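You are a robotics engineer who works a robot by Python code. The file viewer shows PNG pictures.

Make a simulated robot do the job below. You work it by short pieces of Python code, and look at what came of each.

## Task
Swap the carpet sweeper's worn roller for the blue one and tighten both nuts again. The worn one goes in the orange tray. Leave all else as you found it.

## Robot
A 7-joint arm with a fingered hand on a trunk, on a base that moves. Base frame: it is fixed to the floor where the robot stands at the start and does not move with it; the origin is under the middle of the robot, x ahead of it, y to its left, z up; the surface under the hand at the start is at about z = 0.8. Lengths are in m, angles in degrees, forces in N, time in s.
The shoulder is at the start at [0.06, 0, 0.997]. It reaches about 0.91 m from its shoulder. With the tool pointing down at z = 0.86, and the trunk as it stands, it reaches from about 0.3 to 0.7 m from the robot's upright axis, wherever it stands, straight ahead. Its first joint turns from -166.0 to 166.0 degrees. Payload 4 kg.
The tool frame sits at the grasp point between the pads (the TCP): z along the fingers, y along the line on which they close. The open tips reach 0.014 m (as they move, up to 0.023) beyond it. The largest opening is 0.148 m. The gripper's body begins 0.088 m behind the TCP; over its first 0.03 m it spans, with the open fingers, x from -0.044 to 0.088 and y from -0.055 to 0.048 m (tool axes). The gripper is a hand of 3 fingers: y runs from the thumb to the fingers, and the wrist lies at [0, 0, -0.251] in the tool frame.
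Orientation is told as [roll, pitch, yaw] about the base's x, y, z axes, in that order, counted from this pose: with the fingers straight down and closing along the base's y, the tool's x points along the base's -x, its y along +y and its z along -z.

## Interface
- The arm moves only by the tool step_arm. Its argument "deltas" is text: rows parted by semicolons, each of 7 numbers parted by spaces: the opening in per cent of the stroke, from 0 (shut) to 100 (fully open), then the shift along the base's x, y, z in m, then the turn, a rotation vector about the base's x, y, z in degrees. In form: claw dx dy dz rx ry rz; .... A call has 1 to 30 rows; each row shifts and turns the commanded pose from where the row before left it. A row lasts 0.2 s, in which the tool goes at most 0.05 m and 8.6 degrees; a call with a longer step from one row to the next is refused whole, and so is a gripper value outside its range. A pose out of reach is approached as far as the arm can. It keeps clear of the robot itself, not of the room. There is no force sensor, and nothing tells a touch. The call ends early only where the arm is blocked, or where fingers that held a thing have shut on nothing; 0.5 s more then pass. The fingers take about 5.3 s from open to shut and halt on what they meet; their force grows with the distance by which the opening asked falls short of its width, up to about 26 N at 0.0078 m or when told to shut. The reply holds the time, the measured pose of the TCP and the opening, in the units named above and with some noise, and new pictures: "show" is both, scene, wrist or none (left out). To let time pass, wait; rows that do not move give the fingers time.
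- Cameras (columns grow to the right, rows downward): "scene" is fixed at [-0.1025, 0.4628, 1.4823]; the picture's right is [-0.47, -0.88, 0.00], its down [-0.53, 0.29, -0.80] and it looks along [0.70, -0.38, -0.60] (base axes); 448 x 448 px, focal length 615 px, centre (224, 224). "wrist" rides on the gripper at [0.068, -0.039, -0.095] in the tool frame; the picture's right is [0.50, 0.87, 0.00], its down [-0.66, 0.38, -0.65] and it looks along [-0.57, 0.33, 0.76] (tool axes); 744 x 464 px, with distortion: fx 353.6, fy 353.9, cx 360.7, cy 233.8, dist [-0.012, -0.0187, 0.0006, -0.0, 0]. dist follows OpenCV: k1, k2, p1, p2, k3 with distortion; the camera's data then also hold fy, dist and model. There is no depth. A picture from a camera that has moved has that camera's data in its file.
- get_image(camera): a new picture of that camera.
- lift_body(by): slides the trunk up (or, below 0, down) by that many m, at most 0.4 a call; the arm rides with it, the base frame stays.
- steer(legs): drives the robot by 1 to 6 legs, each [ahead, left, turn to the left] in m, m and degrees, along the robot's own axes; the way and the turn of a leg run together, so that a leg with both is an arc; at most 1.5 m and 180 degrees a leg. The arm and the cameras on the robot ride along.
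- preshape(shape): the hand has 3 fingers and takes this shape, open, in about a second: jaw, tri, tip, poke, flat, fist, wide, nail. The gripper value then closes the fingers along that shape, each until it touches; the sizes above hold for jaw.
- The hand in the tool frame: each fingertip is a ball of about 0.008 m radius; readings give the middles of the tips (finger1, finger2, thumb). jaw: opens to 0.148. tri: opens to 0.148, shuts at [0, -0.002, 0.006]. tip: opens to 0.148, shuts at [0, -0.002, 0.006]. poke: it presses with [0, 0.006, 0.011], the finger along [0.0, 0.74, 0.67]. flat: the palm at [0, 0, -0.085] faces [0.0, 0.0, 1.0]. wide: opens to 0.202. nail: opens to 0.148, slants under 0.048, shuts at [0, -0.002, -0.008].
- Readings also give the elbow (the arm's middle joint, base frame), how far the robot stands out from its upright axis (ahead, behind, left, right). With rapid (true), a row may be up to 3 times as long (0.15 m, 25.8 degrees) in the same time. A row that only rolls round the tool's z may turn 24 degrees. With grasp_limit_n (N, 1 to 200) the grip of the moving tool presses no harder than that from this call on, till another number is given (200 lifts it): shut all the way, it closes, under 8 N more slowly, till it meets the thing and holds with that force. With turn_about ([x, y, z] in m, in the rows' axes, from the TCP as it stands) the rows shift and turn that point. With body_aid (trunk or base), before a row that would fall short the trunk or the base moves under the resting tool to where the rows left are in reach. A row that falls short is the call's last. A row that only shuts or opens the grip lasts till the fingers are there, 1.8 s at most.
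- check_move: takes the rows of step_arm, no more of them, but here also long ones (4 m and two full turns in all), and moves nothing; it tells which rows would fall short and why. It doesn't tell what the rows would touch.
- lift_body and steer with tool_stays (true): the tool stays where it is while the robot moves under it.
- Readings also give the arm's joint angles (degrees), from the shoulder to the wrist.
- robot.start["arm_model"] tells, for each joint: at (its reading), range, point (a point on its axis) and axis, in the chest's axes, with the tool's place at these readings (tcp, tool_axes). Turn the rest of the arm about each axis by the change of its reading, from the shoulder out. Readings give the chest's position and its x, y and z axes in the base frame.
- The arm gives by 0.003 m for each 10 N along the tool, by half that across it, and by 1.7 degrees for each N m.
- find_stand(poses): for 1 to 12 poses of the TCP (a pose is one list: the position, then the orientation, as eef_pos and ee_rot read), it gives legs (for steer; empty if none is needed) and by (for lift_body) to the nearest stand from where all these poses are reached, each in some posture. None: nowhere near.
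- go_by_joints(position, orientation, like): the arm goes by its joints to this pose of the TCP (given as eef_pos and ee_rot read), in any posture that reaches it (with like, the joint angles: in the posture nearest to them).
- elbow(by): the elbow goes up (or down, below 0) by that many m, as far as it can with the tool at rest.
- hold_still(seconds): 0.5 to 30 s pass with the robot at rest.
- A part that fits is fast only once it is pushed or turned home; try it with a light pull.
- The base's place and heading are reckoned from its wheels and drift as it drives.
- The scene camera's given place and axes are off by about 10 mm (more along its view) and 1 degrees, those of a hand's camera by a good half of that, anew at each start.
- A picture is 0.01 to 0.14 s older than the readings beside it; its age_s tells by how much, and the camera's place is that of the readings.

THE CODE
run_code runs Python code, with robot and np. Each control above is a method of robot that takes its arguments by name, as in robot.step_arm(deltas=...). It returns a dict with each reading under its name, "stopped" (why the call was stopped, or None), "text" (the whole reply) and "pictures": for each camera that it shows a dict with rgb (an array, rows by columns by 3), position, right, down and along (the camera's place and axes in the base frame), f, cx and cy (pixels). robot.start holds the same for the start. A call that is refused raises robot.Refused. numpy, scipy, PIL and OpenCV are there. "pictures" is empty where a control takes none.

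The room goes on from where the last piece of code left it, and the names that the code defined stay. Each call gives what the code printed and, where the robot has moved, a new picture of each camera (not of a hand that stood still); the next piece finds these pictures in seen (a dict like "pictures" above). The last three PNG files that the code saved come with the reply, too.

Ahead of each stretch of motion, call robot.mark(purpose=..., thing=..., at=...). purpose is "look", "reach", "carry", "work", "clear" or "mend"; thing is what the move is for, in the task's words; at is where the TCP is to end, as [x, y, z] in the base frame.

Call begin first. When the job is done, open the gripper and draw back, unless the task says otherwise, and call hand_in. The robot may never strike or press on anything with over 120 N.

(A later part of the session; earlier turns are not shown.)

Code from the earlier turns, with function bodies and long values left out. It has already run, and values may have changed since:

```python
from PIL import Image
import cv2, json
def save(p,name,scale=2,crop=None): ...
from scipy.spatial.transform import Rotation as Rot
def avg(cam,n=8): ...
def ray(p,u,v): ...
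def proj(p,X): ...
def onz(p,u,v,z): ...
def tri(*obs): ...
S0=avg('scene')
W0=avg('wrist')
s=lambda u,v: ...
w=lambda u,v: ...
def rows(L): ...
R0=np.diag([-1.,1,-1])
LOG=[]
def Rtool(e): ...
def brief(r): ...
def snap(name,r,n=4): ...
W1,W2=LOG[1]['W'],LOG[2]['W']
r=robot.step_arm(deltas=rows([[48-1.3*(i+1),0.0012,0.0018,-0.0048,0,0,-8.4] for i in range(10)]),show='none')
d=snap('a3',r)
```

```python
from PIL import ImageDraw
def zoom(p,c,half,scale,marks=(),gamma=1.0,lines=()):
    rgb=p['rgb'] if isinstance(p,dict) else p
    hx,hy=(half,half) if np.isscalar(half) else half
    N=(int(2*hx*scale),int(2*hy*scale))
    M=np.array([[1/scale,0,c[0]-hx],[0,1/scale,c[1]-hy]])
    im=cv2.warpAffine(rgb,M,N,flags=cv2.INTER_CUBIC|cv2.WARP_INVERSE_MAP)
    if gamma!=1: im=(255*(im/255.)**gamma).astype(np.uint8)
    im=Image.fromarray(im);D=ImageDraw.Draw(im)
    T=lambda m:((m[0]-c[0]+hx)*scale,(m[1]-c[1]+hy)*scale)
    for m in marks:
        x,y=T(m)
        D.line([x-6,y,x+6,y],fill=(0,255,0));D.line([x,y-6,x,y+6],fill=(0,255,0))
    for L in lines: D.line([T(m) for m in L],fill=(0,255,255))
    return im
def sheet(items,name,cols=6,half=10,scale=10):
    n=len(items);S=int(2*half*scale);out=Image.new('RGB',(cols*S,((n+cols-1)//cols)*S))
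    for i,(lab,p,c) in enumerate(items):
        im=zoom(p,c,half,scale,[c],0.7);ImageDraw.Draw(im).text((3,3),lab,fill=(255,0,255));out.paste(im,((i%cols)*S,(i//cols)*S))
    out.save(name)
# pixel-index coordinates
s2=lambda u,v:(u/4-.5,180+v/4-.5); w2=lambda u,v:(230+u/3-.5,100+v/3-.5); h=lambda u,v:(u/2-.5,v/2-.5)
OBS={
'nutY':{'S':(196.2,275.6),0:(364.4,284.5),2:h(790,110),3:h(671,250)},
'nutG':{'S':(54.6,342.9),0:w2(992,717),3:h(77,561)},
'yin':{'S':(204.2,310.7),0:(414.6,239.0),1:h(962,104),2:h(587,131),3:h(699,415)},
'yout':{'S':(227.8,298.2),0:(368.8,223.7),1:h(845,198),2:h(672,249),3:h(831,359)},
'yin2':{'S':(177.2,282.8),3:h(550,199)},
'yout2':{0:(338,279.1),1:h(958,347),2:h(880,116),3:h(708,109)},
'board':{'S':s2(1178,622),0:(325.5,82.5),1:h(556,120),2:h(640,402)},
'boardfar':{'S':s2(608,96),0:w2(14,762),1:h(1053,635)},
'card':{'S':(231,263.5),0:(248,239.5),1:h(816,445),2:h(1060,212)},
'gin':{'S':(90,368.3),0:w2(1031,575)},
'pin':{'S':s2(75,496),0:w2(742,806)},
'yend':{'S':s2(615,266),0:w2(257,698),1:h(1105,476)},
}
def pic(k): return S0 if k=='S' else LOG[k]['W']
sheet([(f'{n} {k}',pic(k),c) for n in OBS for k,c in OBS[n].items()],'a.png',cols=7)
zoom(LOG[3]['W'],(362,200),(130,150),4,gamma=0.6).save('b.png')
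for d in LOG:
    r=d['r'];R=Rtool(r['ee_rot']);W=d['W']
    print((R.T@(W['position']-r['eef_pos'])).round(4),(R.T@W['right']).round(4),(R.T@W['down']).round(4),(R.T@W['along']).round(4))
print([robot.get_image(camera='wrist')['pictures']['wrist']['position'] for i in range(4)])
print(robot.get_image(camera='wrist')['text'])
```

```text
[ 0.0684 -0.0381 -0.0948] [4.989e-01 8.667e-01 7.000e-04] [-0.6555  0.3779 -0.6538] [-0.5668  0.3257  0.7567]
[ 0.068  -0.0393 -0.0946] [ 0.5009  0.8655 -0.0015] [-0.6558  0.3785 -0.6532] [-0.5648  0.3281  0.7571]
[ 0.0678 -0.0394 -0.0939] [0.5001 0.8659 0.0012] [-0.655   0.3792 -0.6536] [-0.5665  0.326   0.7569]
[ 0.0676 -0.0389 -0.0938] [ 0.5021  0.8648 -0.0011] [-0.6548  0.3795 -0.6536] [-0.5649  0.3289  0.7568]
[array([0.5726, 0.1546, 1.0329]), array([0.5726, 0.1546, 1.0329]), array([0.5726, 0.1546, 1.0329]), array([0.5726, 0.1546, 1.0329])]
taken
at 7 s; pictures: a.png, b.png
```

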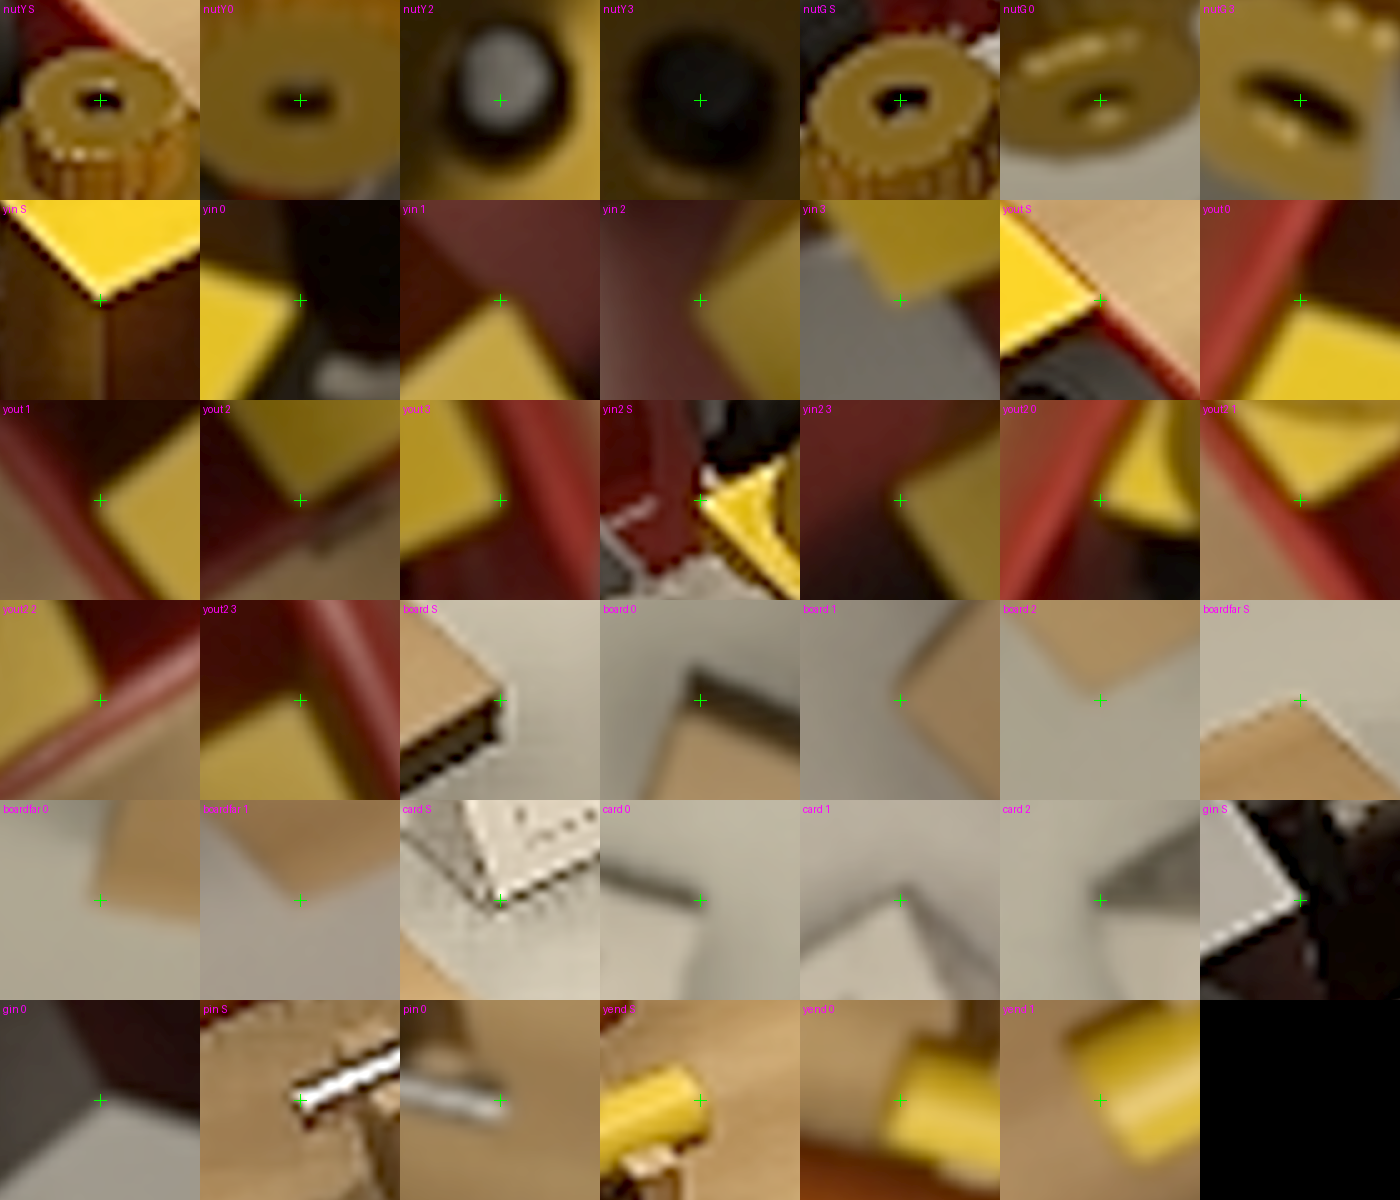

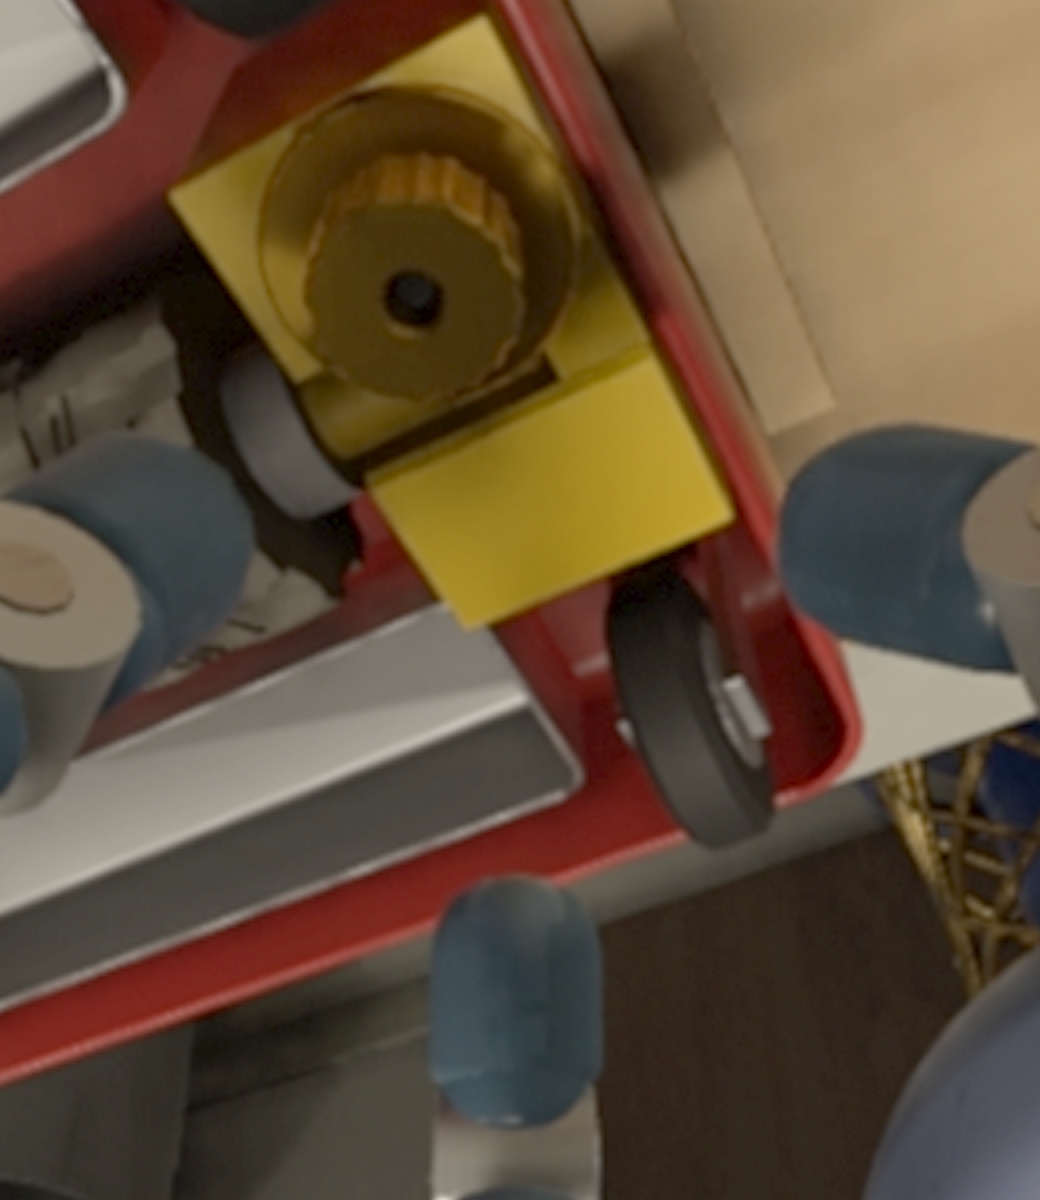

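```python
from scipy.optimize import least_squares
def adj(n,k,du,dv): OBS[n][k]=(OBS[n][k][0]+du,OBS[n][k][1]+dv)
adj('nutY',3,0,1.0);adj('nutY',2,0,0.3);adj('nutG','S',0,0.3);adj('nutG',0,0,0.5);adj('nutG',3,-0.5,1.0)
adj('yin',2,-0.8,0);adj('yin',3,0,1.3);adj('yin',1,0.3,0);adj('yout',1,-0.3,0.7);adj('yout',2,0.2,0.4);adj('yout',3,0.7,1.2);adj('yout2',1,1,0.8);adj('yout2',0,0,0.6);adj('yout2',3,0.3,-1);adj('yout2',2,0.4,0)
adj('yin2',3,-.5,0);adj('board','S',0,-1.2);adj('board',0,-1.2,0);adj('board',2,-0.4,-0.3);adj('board',1,-0.5,-0.3);adj('boardfar',0,-1,0.3);adj('boardfar',1,-0.3,0.4);adj('gin',0,0.7,-1);adj('pin',0,0.5,0.7);adj('yend',1,0.5,0)
OBS.pop('card')
CT=np.mean([Rtool(d['r']['ee_rot']).T@(d['W']['position']-d['r']['eef_pos']) for d in LOG],0)
def cm(p): return np.stack([p['right'],p['down'],p['along']],1)
CR=Rot.from_matrix([Rtool(d['r']['ee_rot']).T@cm(d['W']) for d in LOG]).mean().as_matrix()
print(CT,CR)
def toolpose(W):
    R=Rot.from_matrix(cm(W)@CR.T).as_matrix(); return W['position']-R@CT,R
def corr(p,x):
    q=dict(p);M=cm(p);q['position']=p['position']+M@x[:3];M=M@Rot.from_rotvec(x[3:6]).as_matrix()
    q['right'],q['down'],q['along']=M.T; return q
TIPOBS=[]  # (cam, logidx, tool point, uv, sigma)
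def BA():
    global XW,XS,PT
    names=list(OBS)
    x0=np.concatenate([np.zeros(12)]+[tri(*[(pic(k),*c) for k,c in OBS[n].items()])[0] for n in names])
    def f(x):
        res=[x[:3]/0.004,x[3:6]/0.008,x[6:9]/0.01,x[9:12]/0.015]
        for i,n in enumerate(names):
            for k,c in OBS[n].items():
                res.append((proj(corr(pic(k),x[6:12] if k=='S' else x[:6]),x[12+3*i:15+3*i])[0]-c)/0.5)
        for cam,i,tp,c,sg in TIPOBS:
            t,R=toolpose(LOG[i]['W'])
            res.append((proj(corr(LOG[i][cam],x[6:12] if cam=='S' else x[:6]),t+R@np.array(tp))[0]-c)/sg)
        return np.concatenate(res)
    o=least_squares(f,x0,loss='soft_l1',x_scale=0.001)
    sd=np.sqrt(np.diag(np.linalg.inv(o.jac.T@o.jac)))
    XW,XS=o.x[:6],o.x[6:12];PT={n:o.x[12+3*i:15+3*i] for i,n in enumerate(names)}
    print('rms',np.sqrt(np.mean(o.fun**2)),'max',np.abs(o.fun).max());print('XW',XW.round(4),sd[:6].round(4));print('XS',XS.round(4))
    for i,n in enumerate(names): print(n,PT[n].round(4),sd[12+3*i:15+3*i].round(4))
    return o
o=BA()
cw=lambda p:corr(p,XW); cs=lambda p:corr(p,XS)
def ball(p,X,r):
    d=X-p['position'];d/=np.linalg.norm(d);a=np.cross(d,[0.3,0.2,1]);a/=np.linalg.norm(a);b=np.cross(d,a)
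    return proj(p,[X+r*(np.cos(t)*a+np.sin(t)*b) for t in np.linspace(0,2*np.pi,40)])
d=LOG[3];t,R=toolpose(d['W']);tips=[t+R@np.array(x) for x in d['r']['fingertips']]
zoom(d['W'],(362,230),(130,100),5,gamma=0.6,lines=[ball(cw(d['W']),X,0.008) for X in tips]).save('a.png')
zoom(d['S'],(200,250),(50,40),10,gamma=0.7,lines=[ball(cs(d['S']),X,0.008) for X in tips]).save('b.png')
d=LOG[0];t,R=toolpose(d['W']);tips=[t+R@np.array(x) for x in d['r']['fingertips']]
zoom(d['W'],(362,230),(330,170),2.4,gamma=0.6,lines=[ball(cw(d['W']),X,0.008) for X in tips]).save('c.png')
```

```text
[ 0.06792074 -0.03892006 -0.09424983] [[ 5.00519476e-01 -6.55290263e-01 -5.65751646e-01]
 [ 8.65725268e-01  3.78764292e-01  3.27196229e-01]
 [-1.21981172e-04 -6.53553580e-01  7.56880244e-01]]
rms 0.6916338725543726 max 2.451655103605276
XW [ 0.001  -0.0043 -0.001   0.0015 -0.0062  0.0068] [0.0007 0.003  0.0035 0.0028 0.0029 0.0028]
XS [-0.0037 -0.0046 -0.012   0.0007 -0.0051  0.0122]
nutY [0.5173 0.1854 0.8807] [0.0003 0.0006 0.0047]
nutG [0.4908 0.4081 0.8809] [0.001  0.0014 0.0048]
yin [0.4619 0.2021 0.8647] [0.0004 0.0003 0.0047]
yout [0.4669 0.1603 0.8649] [0.0003 0.0002 0.0047]
yin2 [0.5336 0.2109 0.8649] [0.0004 0.0007 0.0048]
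yout2 [0.5388 0.1688 0.8653] [0.0003 0.0004 0.0048]
board [0.4021 0.0837 0.8097] [0.0004 0.0005 0.0049]
boardfar [0.8224 0.1341 0.807 ] [0.0041 0.0015 0.0058]
gin [0.441  0.3786 0.8636] [0.0011 0.0013 0.0049]
pin [0.6317 0.4302 0.8422] [0.0017 0.0021 0.0052]
yend [0.6582 0.1984 0.8431] [0.0025 0.0011 0.0053]
at 7 s; pictures: a.png, b.png, c.png
```

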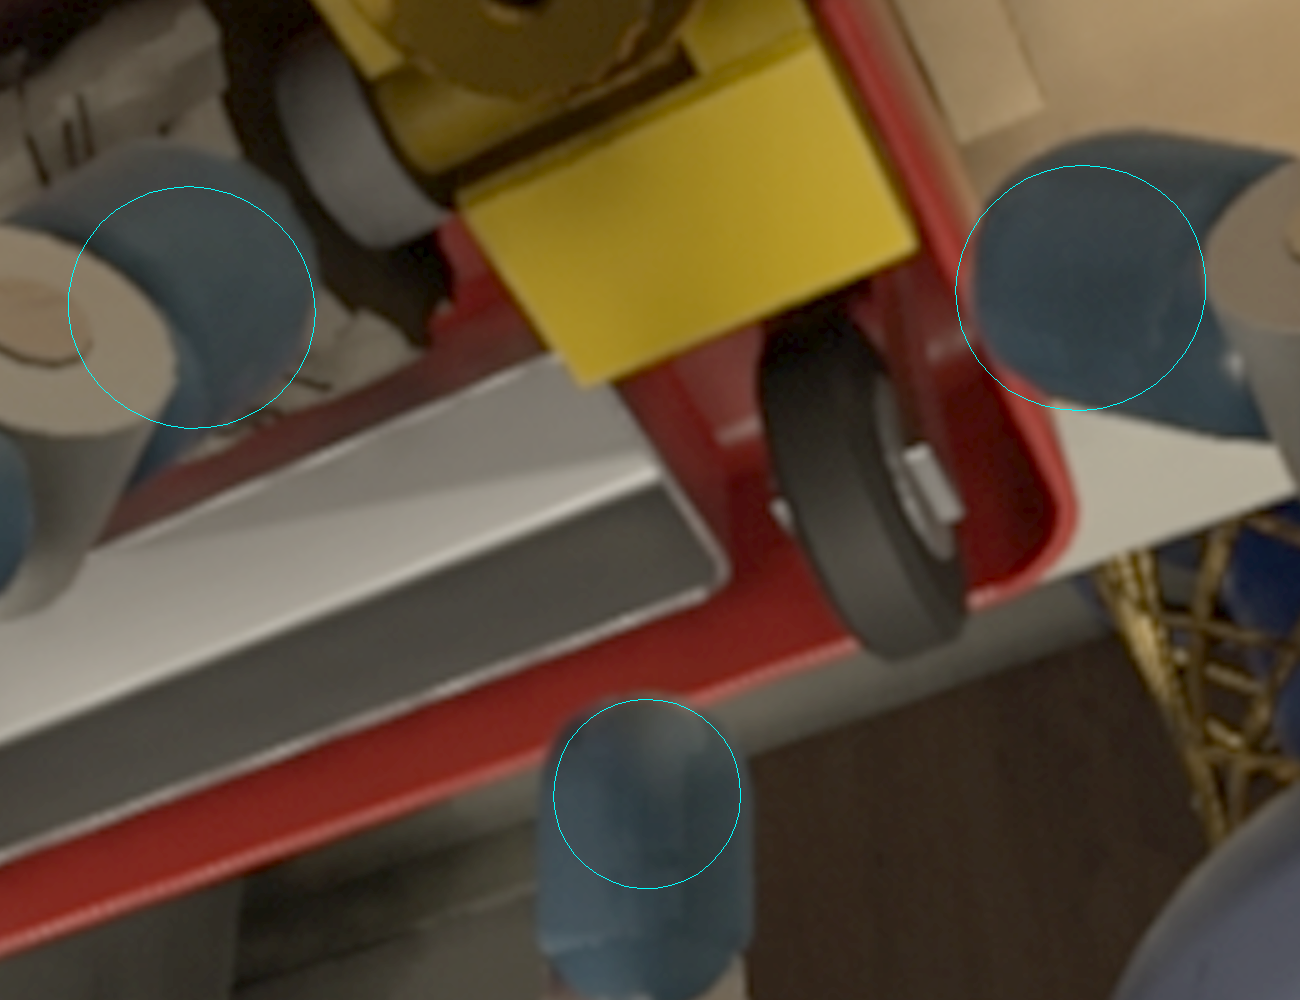

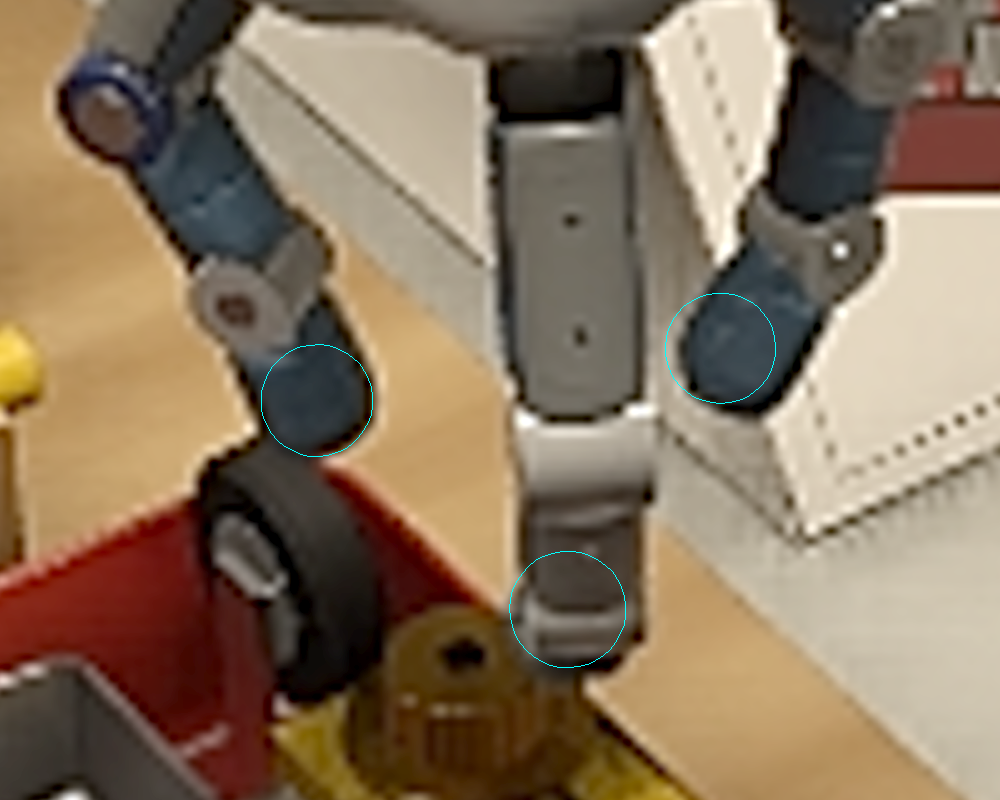

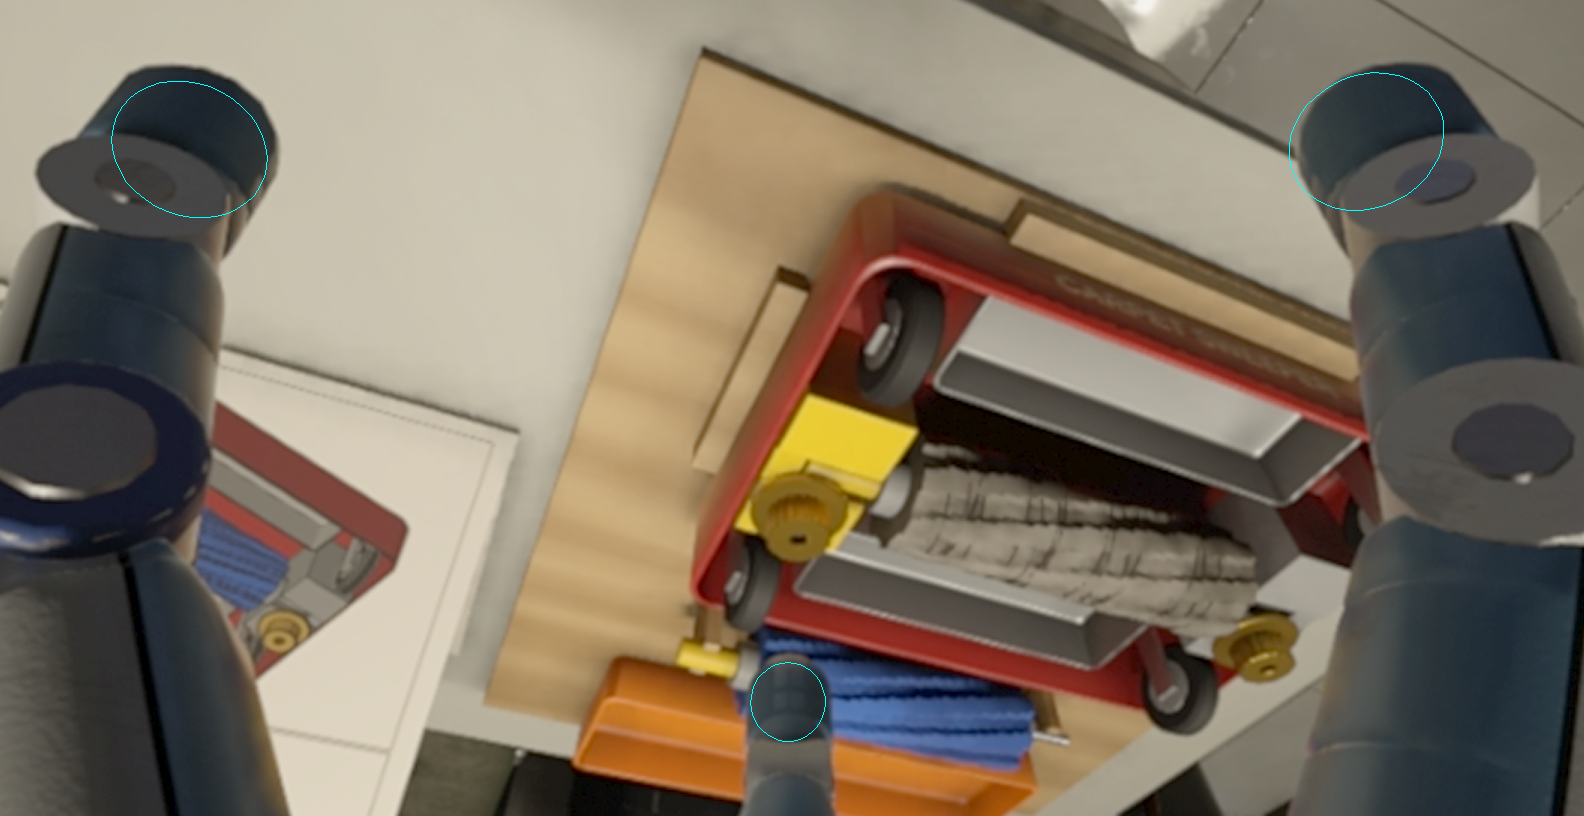

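```python
def tipsr(rr,z=0.006): return [[0.866*rr,0.5*rr,z],[-0.866*rr,0.5*rr,z],[0,-rr,z]]
T3=tipsr(0.0338);T0=tipsr(0.082)
TIPOBS=[('W',3,T3[0],(452.6,183.6),2.5),('W',3,T3[1],(361.2,289.4),2),('W',3,T3[2],(270,186),2.5),
('W',0,T0[0],(608,117.5),3),('W',0,T0[1],(360.8,351.3),2),('W',0,T0[2],(112.8,119.2),3),
('S',3,T3[0],(224,245.2),1),('S',3,T3[1],(208.3,271.5),1),('S',3,T3[2],(181.8,249.5),1),
('S',0,T0[0],(303,298),1),('S',0,T0[1],(241.7,232.5),1),('S',0,T0[2],(350.5,232.8),1)]
o=BA()
def circ(p,c,r,n=48): return proj(p,[np.array(c)+r*np.array([np.cos(t),np.sin(t),0]) for t in np.linspace(0,2*np.pi,n)])
def nutlines(p,top,R1=0.012,R2=0.019,H=0.0125,H2=0.0155):
    top=np.array(top);z=np.array([0,0,1.])
    return [circ(p,top,0.003),circ(p,top,R1),circ(p,top-H*z,R1),circ(p,top-H*z,R2),circ(p,top-H2*z,R2)]
def hcat(ims,name):
    out=Image.new('RGB',(sum(i.width for i in ims),max(i.height for i in ims)));x=0
    for i in ims: out.paste(i,(x,0));x+=i.width
    out.save(name)
ims=[]
for p,hf in [(cw(LOG[3]['W']),55),(cw(LOG[2]['W']),50),(cw(LOG[0]['W']),30),(cs(S0),20)]:
    ims.append(zoom(p,proj(p,PT['nutY']-[0,0,0.008])[0],hf,380/hf,gamma=0.6,lines=nutlines(p,PT['nutY'])))
hcat(ims[:2],'a.png');hcat(ims[2:],'b.png')
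```

```text
rms 0.7903605919945828 max 2.8483362960051863
XW [ 0.0009 -0.0037 -0.0009  0.0026 -0.0053  0.0058] [0.0005 0.0005 0.0006 0.0023 0.0022 0.0023]
XS [-0.0075 -0.005  -0.009   0.0006 -0.0018  0.0083]
nutY [0.5171 0.1854 0.8813] [0.0003 0.0006 0.0008]
nutG [0.4904 0.4077 0.8814] [0.0008 0.0011 0.001 ]
yin [0.4619 0.2019 0.8655] [0.0003 0.0003 0.0008]
yout [0.4669 0.1603 0.8657] [0.0002 0.0002 0.0008]
yin2 [0.5333 0.211  0.8656] [0.0004 0.0005 0.0011]
yout2 [0.5386 0.1689 0.866 ] [0.0002 0.0003 0.0009]
board [0.4023 0.0838 0.8107] [0.0004 0.0005 0.0015]
boardfar [0.8204 0.1345 0.8082] [0.0037 0.0012 0.0028]
gin [0.4408 0.3781 0.8642] [0.0009 0.0011 0.0013]
pin [0.6302 0.4293 0.8428] [0.0016 0.0015 0.0017]
yend [0.6576 0.1984 0.8437] [0.0023 0.0008 0.0021]
at 7 s; pictures: a.png, b.png
```

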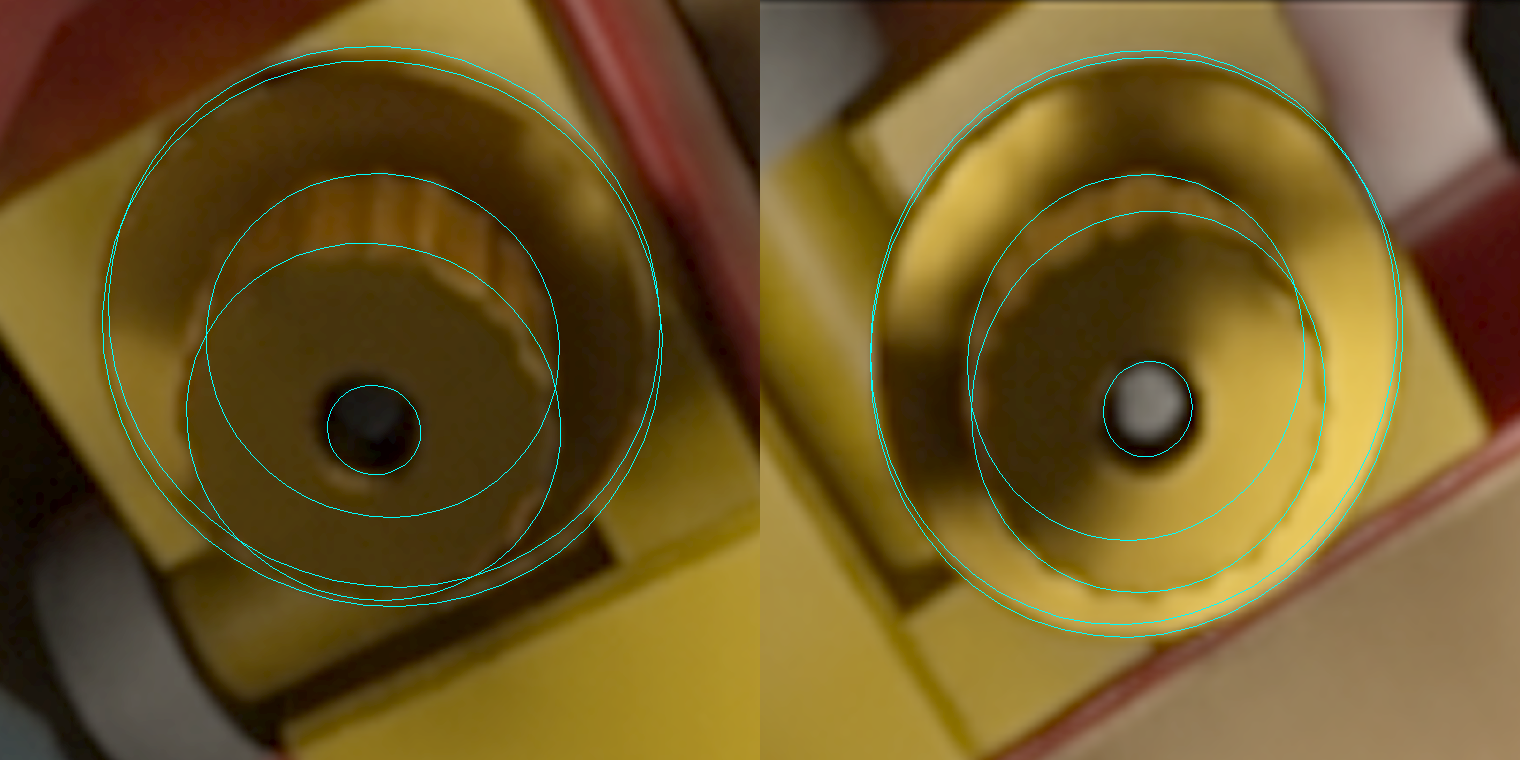

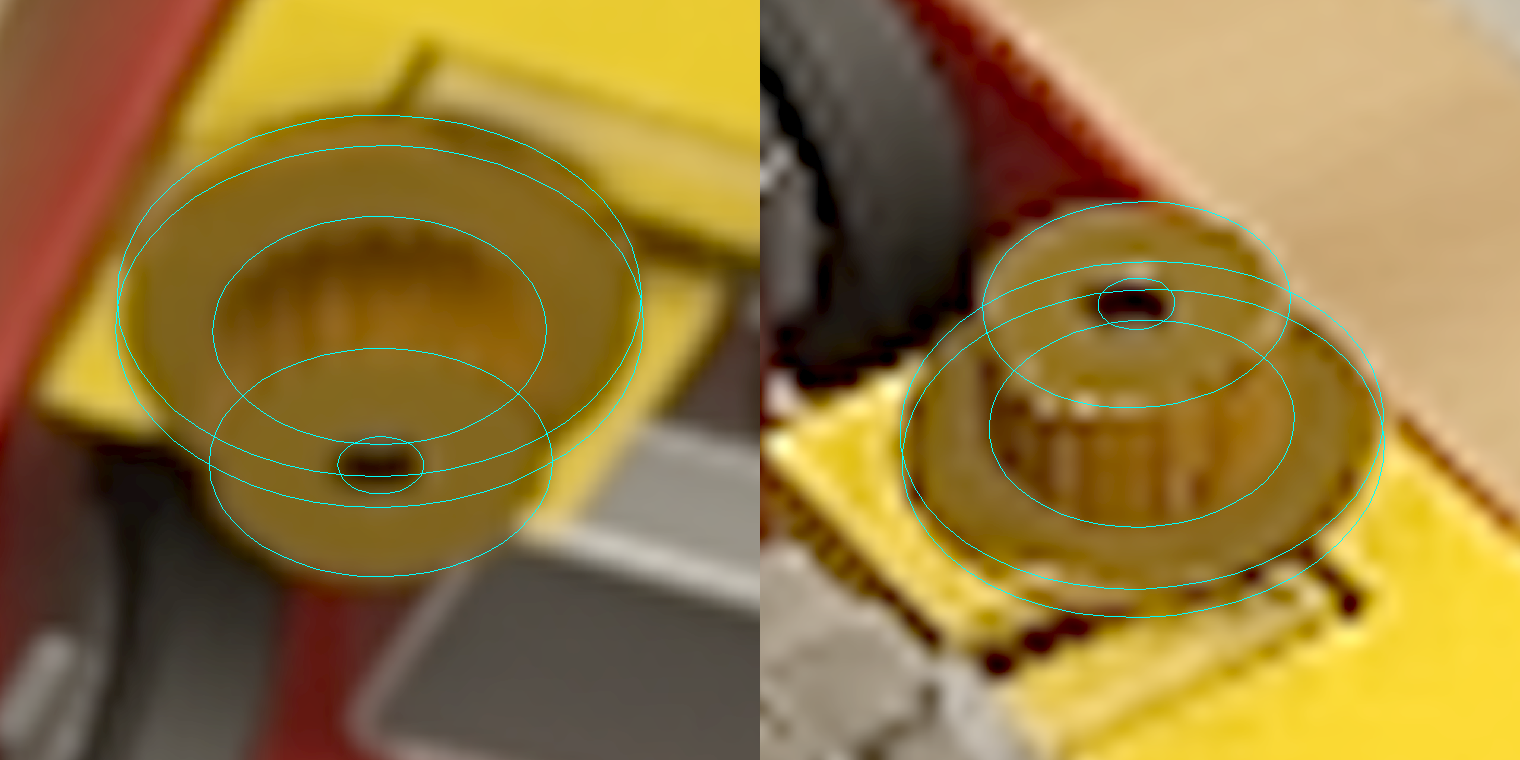

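```python
v=PT['nutG']-PT['nutY'];print(np.degrees(np.arctan2(-v[0],v[1])),np.linalg.norm(v))
v=PT['yout2']-PT['yout'];print(np.degrees(np.arctan2(v[1],v[0])))
TH=np.radians(6.9);EX=np.array([np.cos(TH),np.sin(TH),0]);EY=np.array([-np.sin(TH),np.cos(TH),0]);EZ=np.array([0,0,1.])
bc=(PT['yin']+PT['yout']+PT['yin2']+PT['yout2'])/4
mid=(PT['nutG']+PT['nutY'])/2
C0=mid+EX*((bc-mid)@EX);C0[2]=0
L=lambda a,b,z:C0+a*EX+b*EY+z*EZ
loc=lambda X:np.array([(X-C0)@EX,(X-C0)@EY,X[2]]).round(4)
print(C0)
for n in PT: print(n,loc(PT[n]))
def ycirc(p,c,r,n=48): return proj(p,[np.array(c)+r*(np.cos(t)*EX+np.sin(t)*EZ) for t in np.linspace(0,2*np.pi,n)])
def rollerlines(p,c,R=0.024,hl=0.08):
    return [ycirc(p,c+hl*EY,R),ycirc(p,c-hl*EY,R),ycirc(p,c,R),ycirc(p,c-0.088*EY,0.013),ycirc(p,c+0.088*EY,0.013),ycirc(p,c-0.117*EY,0.006),ycirc(p,c+0.117*EY,0.003),proj(p,[c-0.117*EY,c+0.117*EY])]
print('wheel axle',loc(tri((cw(LOG[1]['W']),430,25),(cw(LOG[2]['W']),268.5,117))[0]))
c=L(0,0,0.859);cb=(PT['pin']+PT['yend'])/2
p=cs(S0);zoom(p,(130,320),(130,100),5.5,gamma=0.6,lines=rollerlines(p,c)+rollerlines(p,cb)).save('a.png')
p=cw(W0);zoom(p,(440,290),(180,130),4,gamma=0.6,lines=rollerlines(p,c)+rollerlines(p,cb)).save('b.png')
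p=cw(LOG[1]['W']);zoom(p,(560,160),(180,160),4,gamma=0.6,lines=rollerlines(p,c)+rollerlines(p,cb)).save('c.png')
```

```text
6.866632058978147 0.22384599395855326
6.88927460889783
[0.48699544 0.29451932 0.        ]
nutY [ 0.0168 -0.1119  0.8813]
nutG [0.0169 0.1119 0.8814]
yin [-0.036  -0.0889  0.8655]
yout [-0.036  -0.1309  0.8657]
yin2 [ 0.0359 -0.0885  0.8656]
yout2 [ 0.0362 -0.1309  0.866 ]
board [-0.1094 -0.199   0.8107]
boardfar [ 0.3117 -0.1989  0.8082]
gin [-0.0359  0.0886  0.8642]
pin [0.1584 0.1166 0.8428]
yend [ 0.1578 -0.1159  0.8437]
wheel axle [-0.0673 -0.1036  0.8679]
at 7 s; pictures: a.png, b.png, c.png
```

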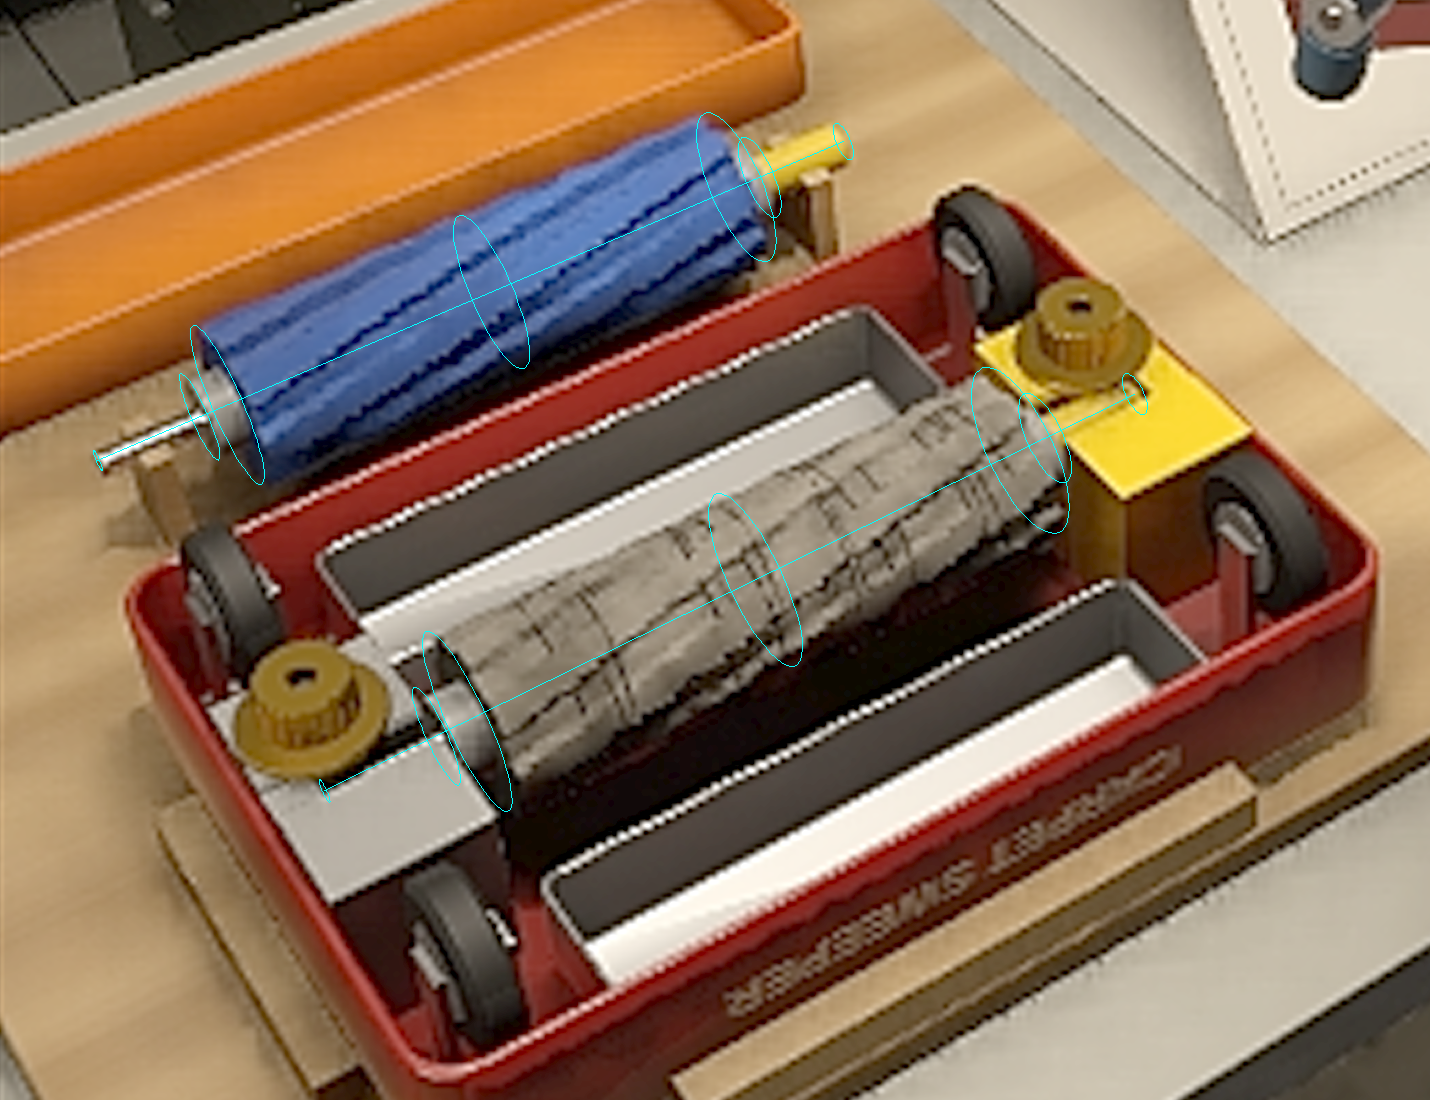

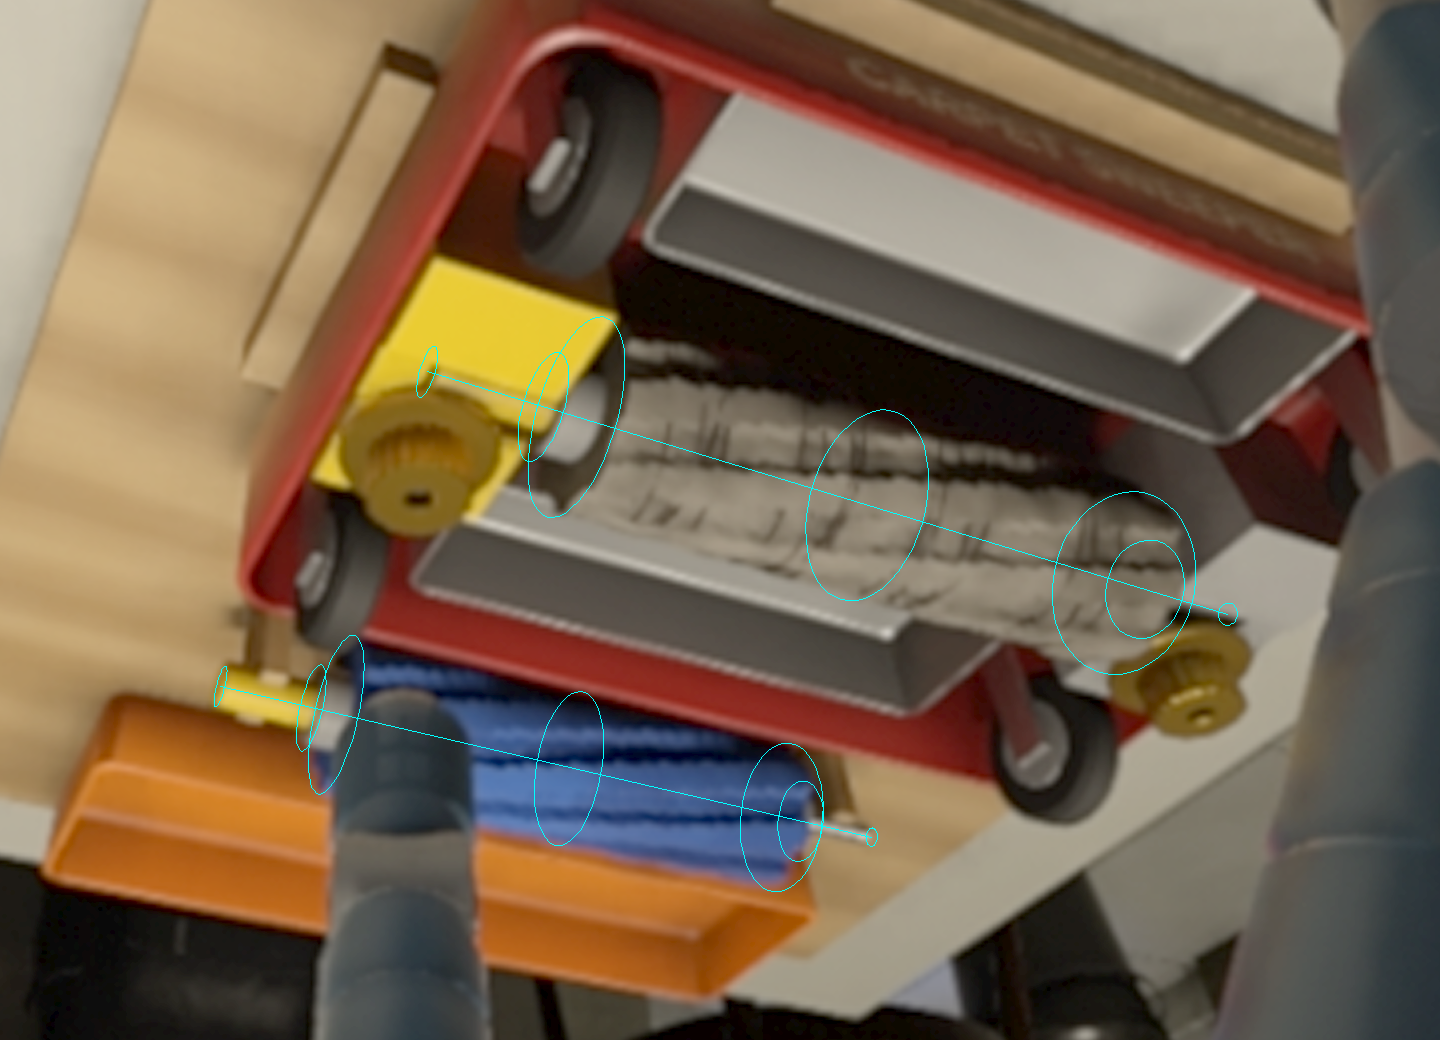

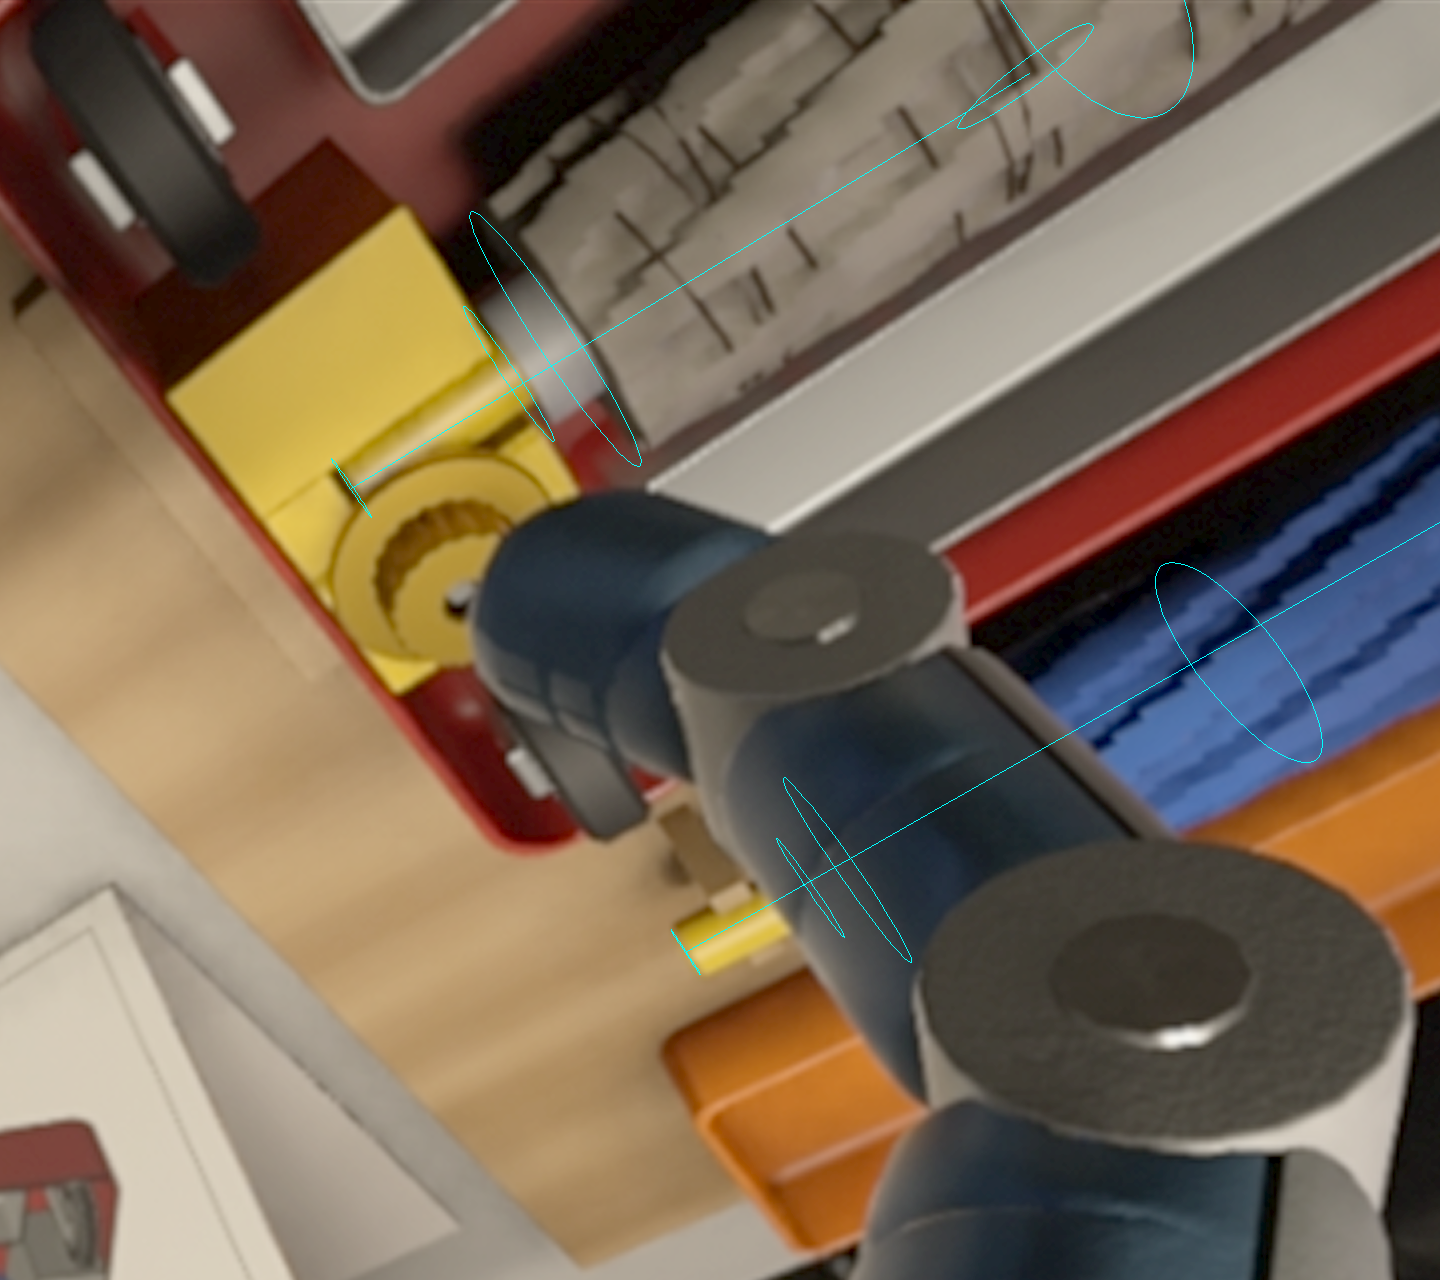

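```python
def now():
    W=robot.get_image(camera='wrist')['pictures']['wrist'];t,R=toolpose(W)
    return t,Rot.from_matrix(R@R0.T).as_euler('xyz',degrees=True)
t,e=now();print(t,e)
NY=np.array([0.5171,0.1854,0.8845])
dl=NY-t
robot.mark(purpose='reach',thing='nut on the yellow block',at=NY.tolist())
RW=[[35-13*(i+1)/4,dl[0]/4,dl[1]/4,(dl[2]+0.02)/4,0,0,-2] for i in range(4)]+[[22,0,0,-0.008,0,0,0],[22,0,0,-0.007,0,0,0],[22,0,0,-0.005,0,0,0]]
r=robot.step_arm(deltas=rows(RW),show='none');brief(r);print(now())
d=snap('atY',r)
p=cw(d['W']);t,R=toolpose(d['W'])
zoom(p,(362,220),(110,90),6,gamma=0.6,lines=nutlines(p,PT['nutY']+[0,0,0.0005],R2=0.0185,H=0.013,H2=0.016)+[ball(p,t+R@np.array(x),0.008) for x in r['fingertips']]).save('a.png')
```

```text
[0.49877601 0.18157293 0.93891326] [ 2.46338948e-01 -7.99637440e-02  1.29907156e+02]
{'stopped': None, 'time_s': 8.7, 'eef_pos': [0.5167, 0.1855, 0.8837], 'ee_rot': [0.0, 0.1, 121.9], 'gripper_width': 0.0315, 'fingertips': [[0.0201, 0.0127, 0.0063], [-0.0214, 0.0118, 0.0055], [-0.0003, -0.0242, 0.0057]], 'joint angles': [-35.7, 30.7, -18.8, 91.8, 11.0, 59.4, 161.7]}
(array([0.51591961, 0.18622764, 0.88513057]), array([ 8.00689593e-02, -2.18605512e-02,  1.21924236e+02]))
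at 9 s; pictures: scene, wrist, a.png
```

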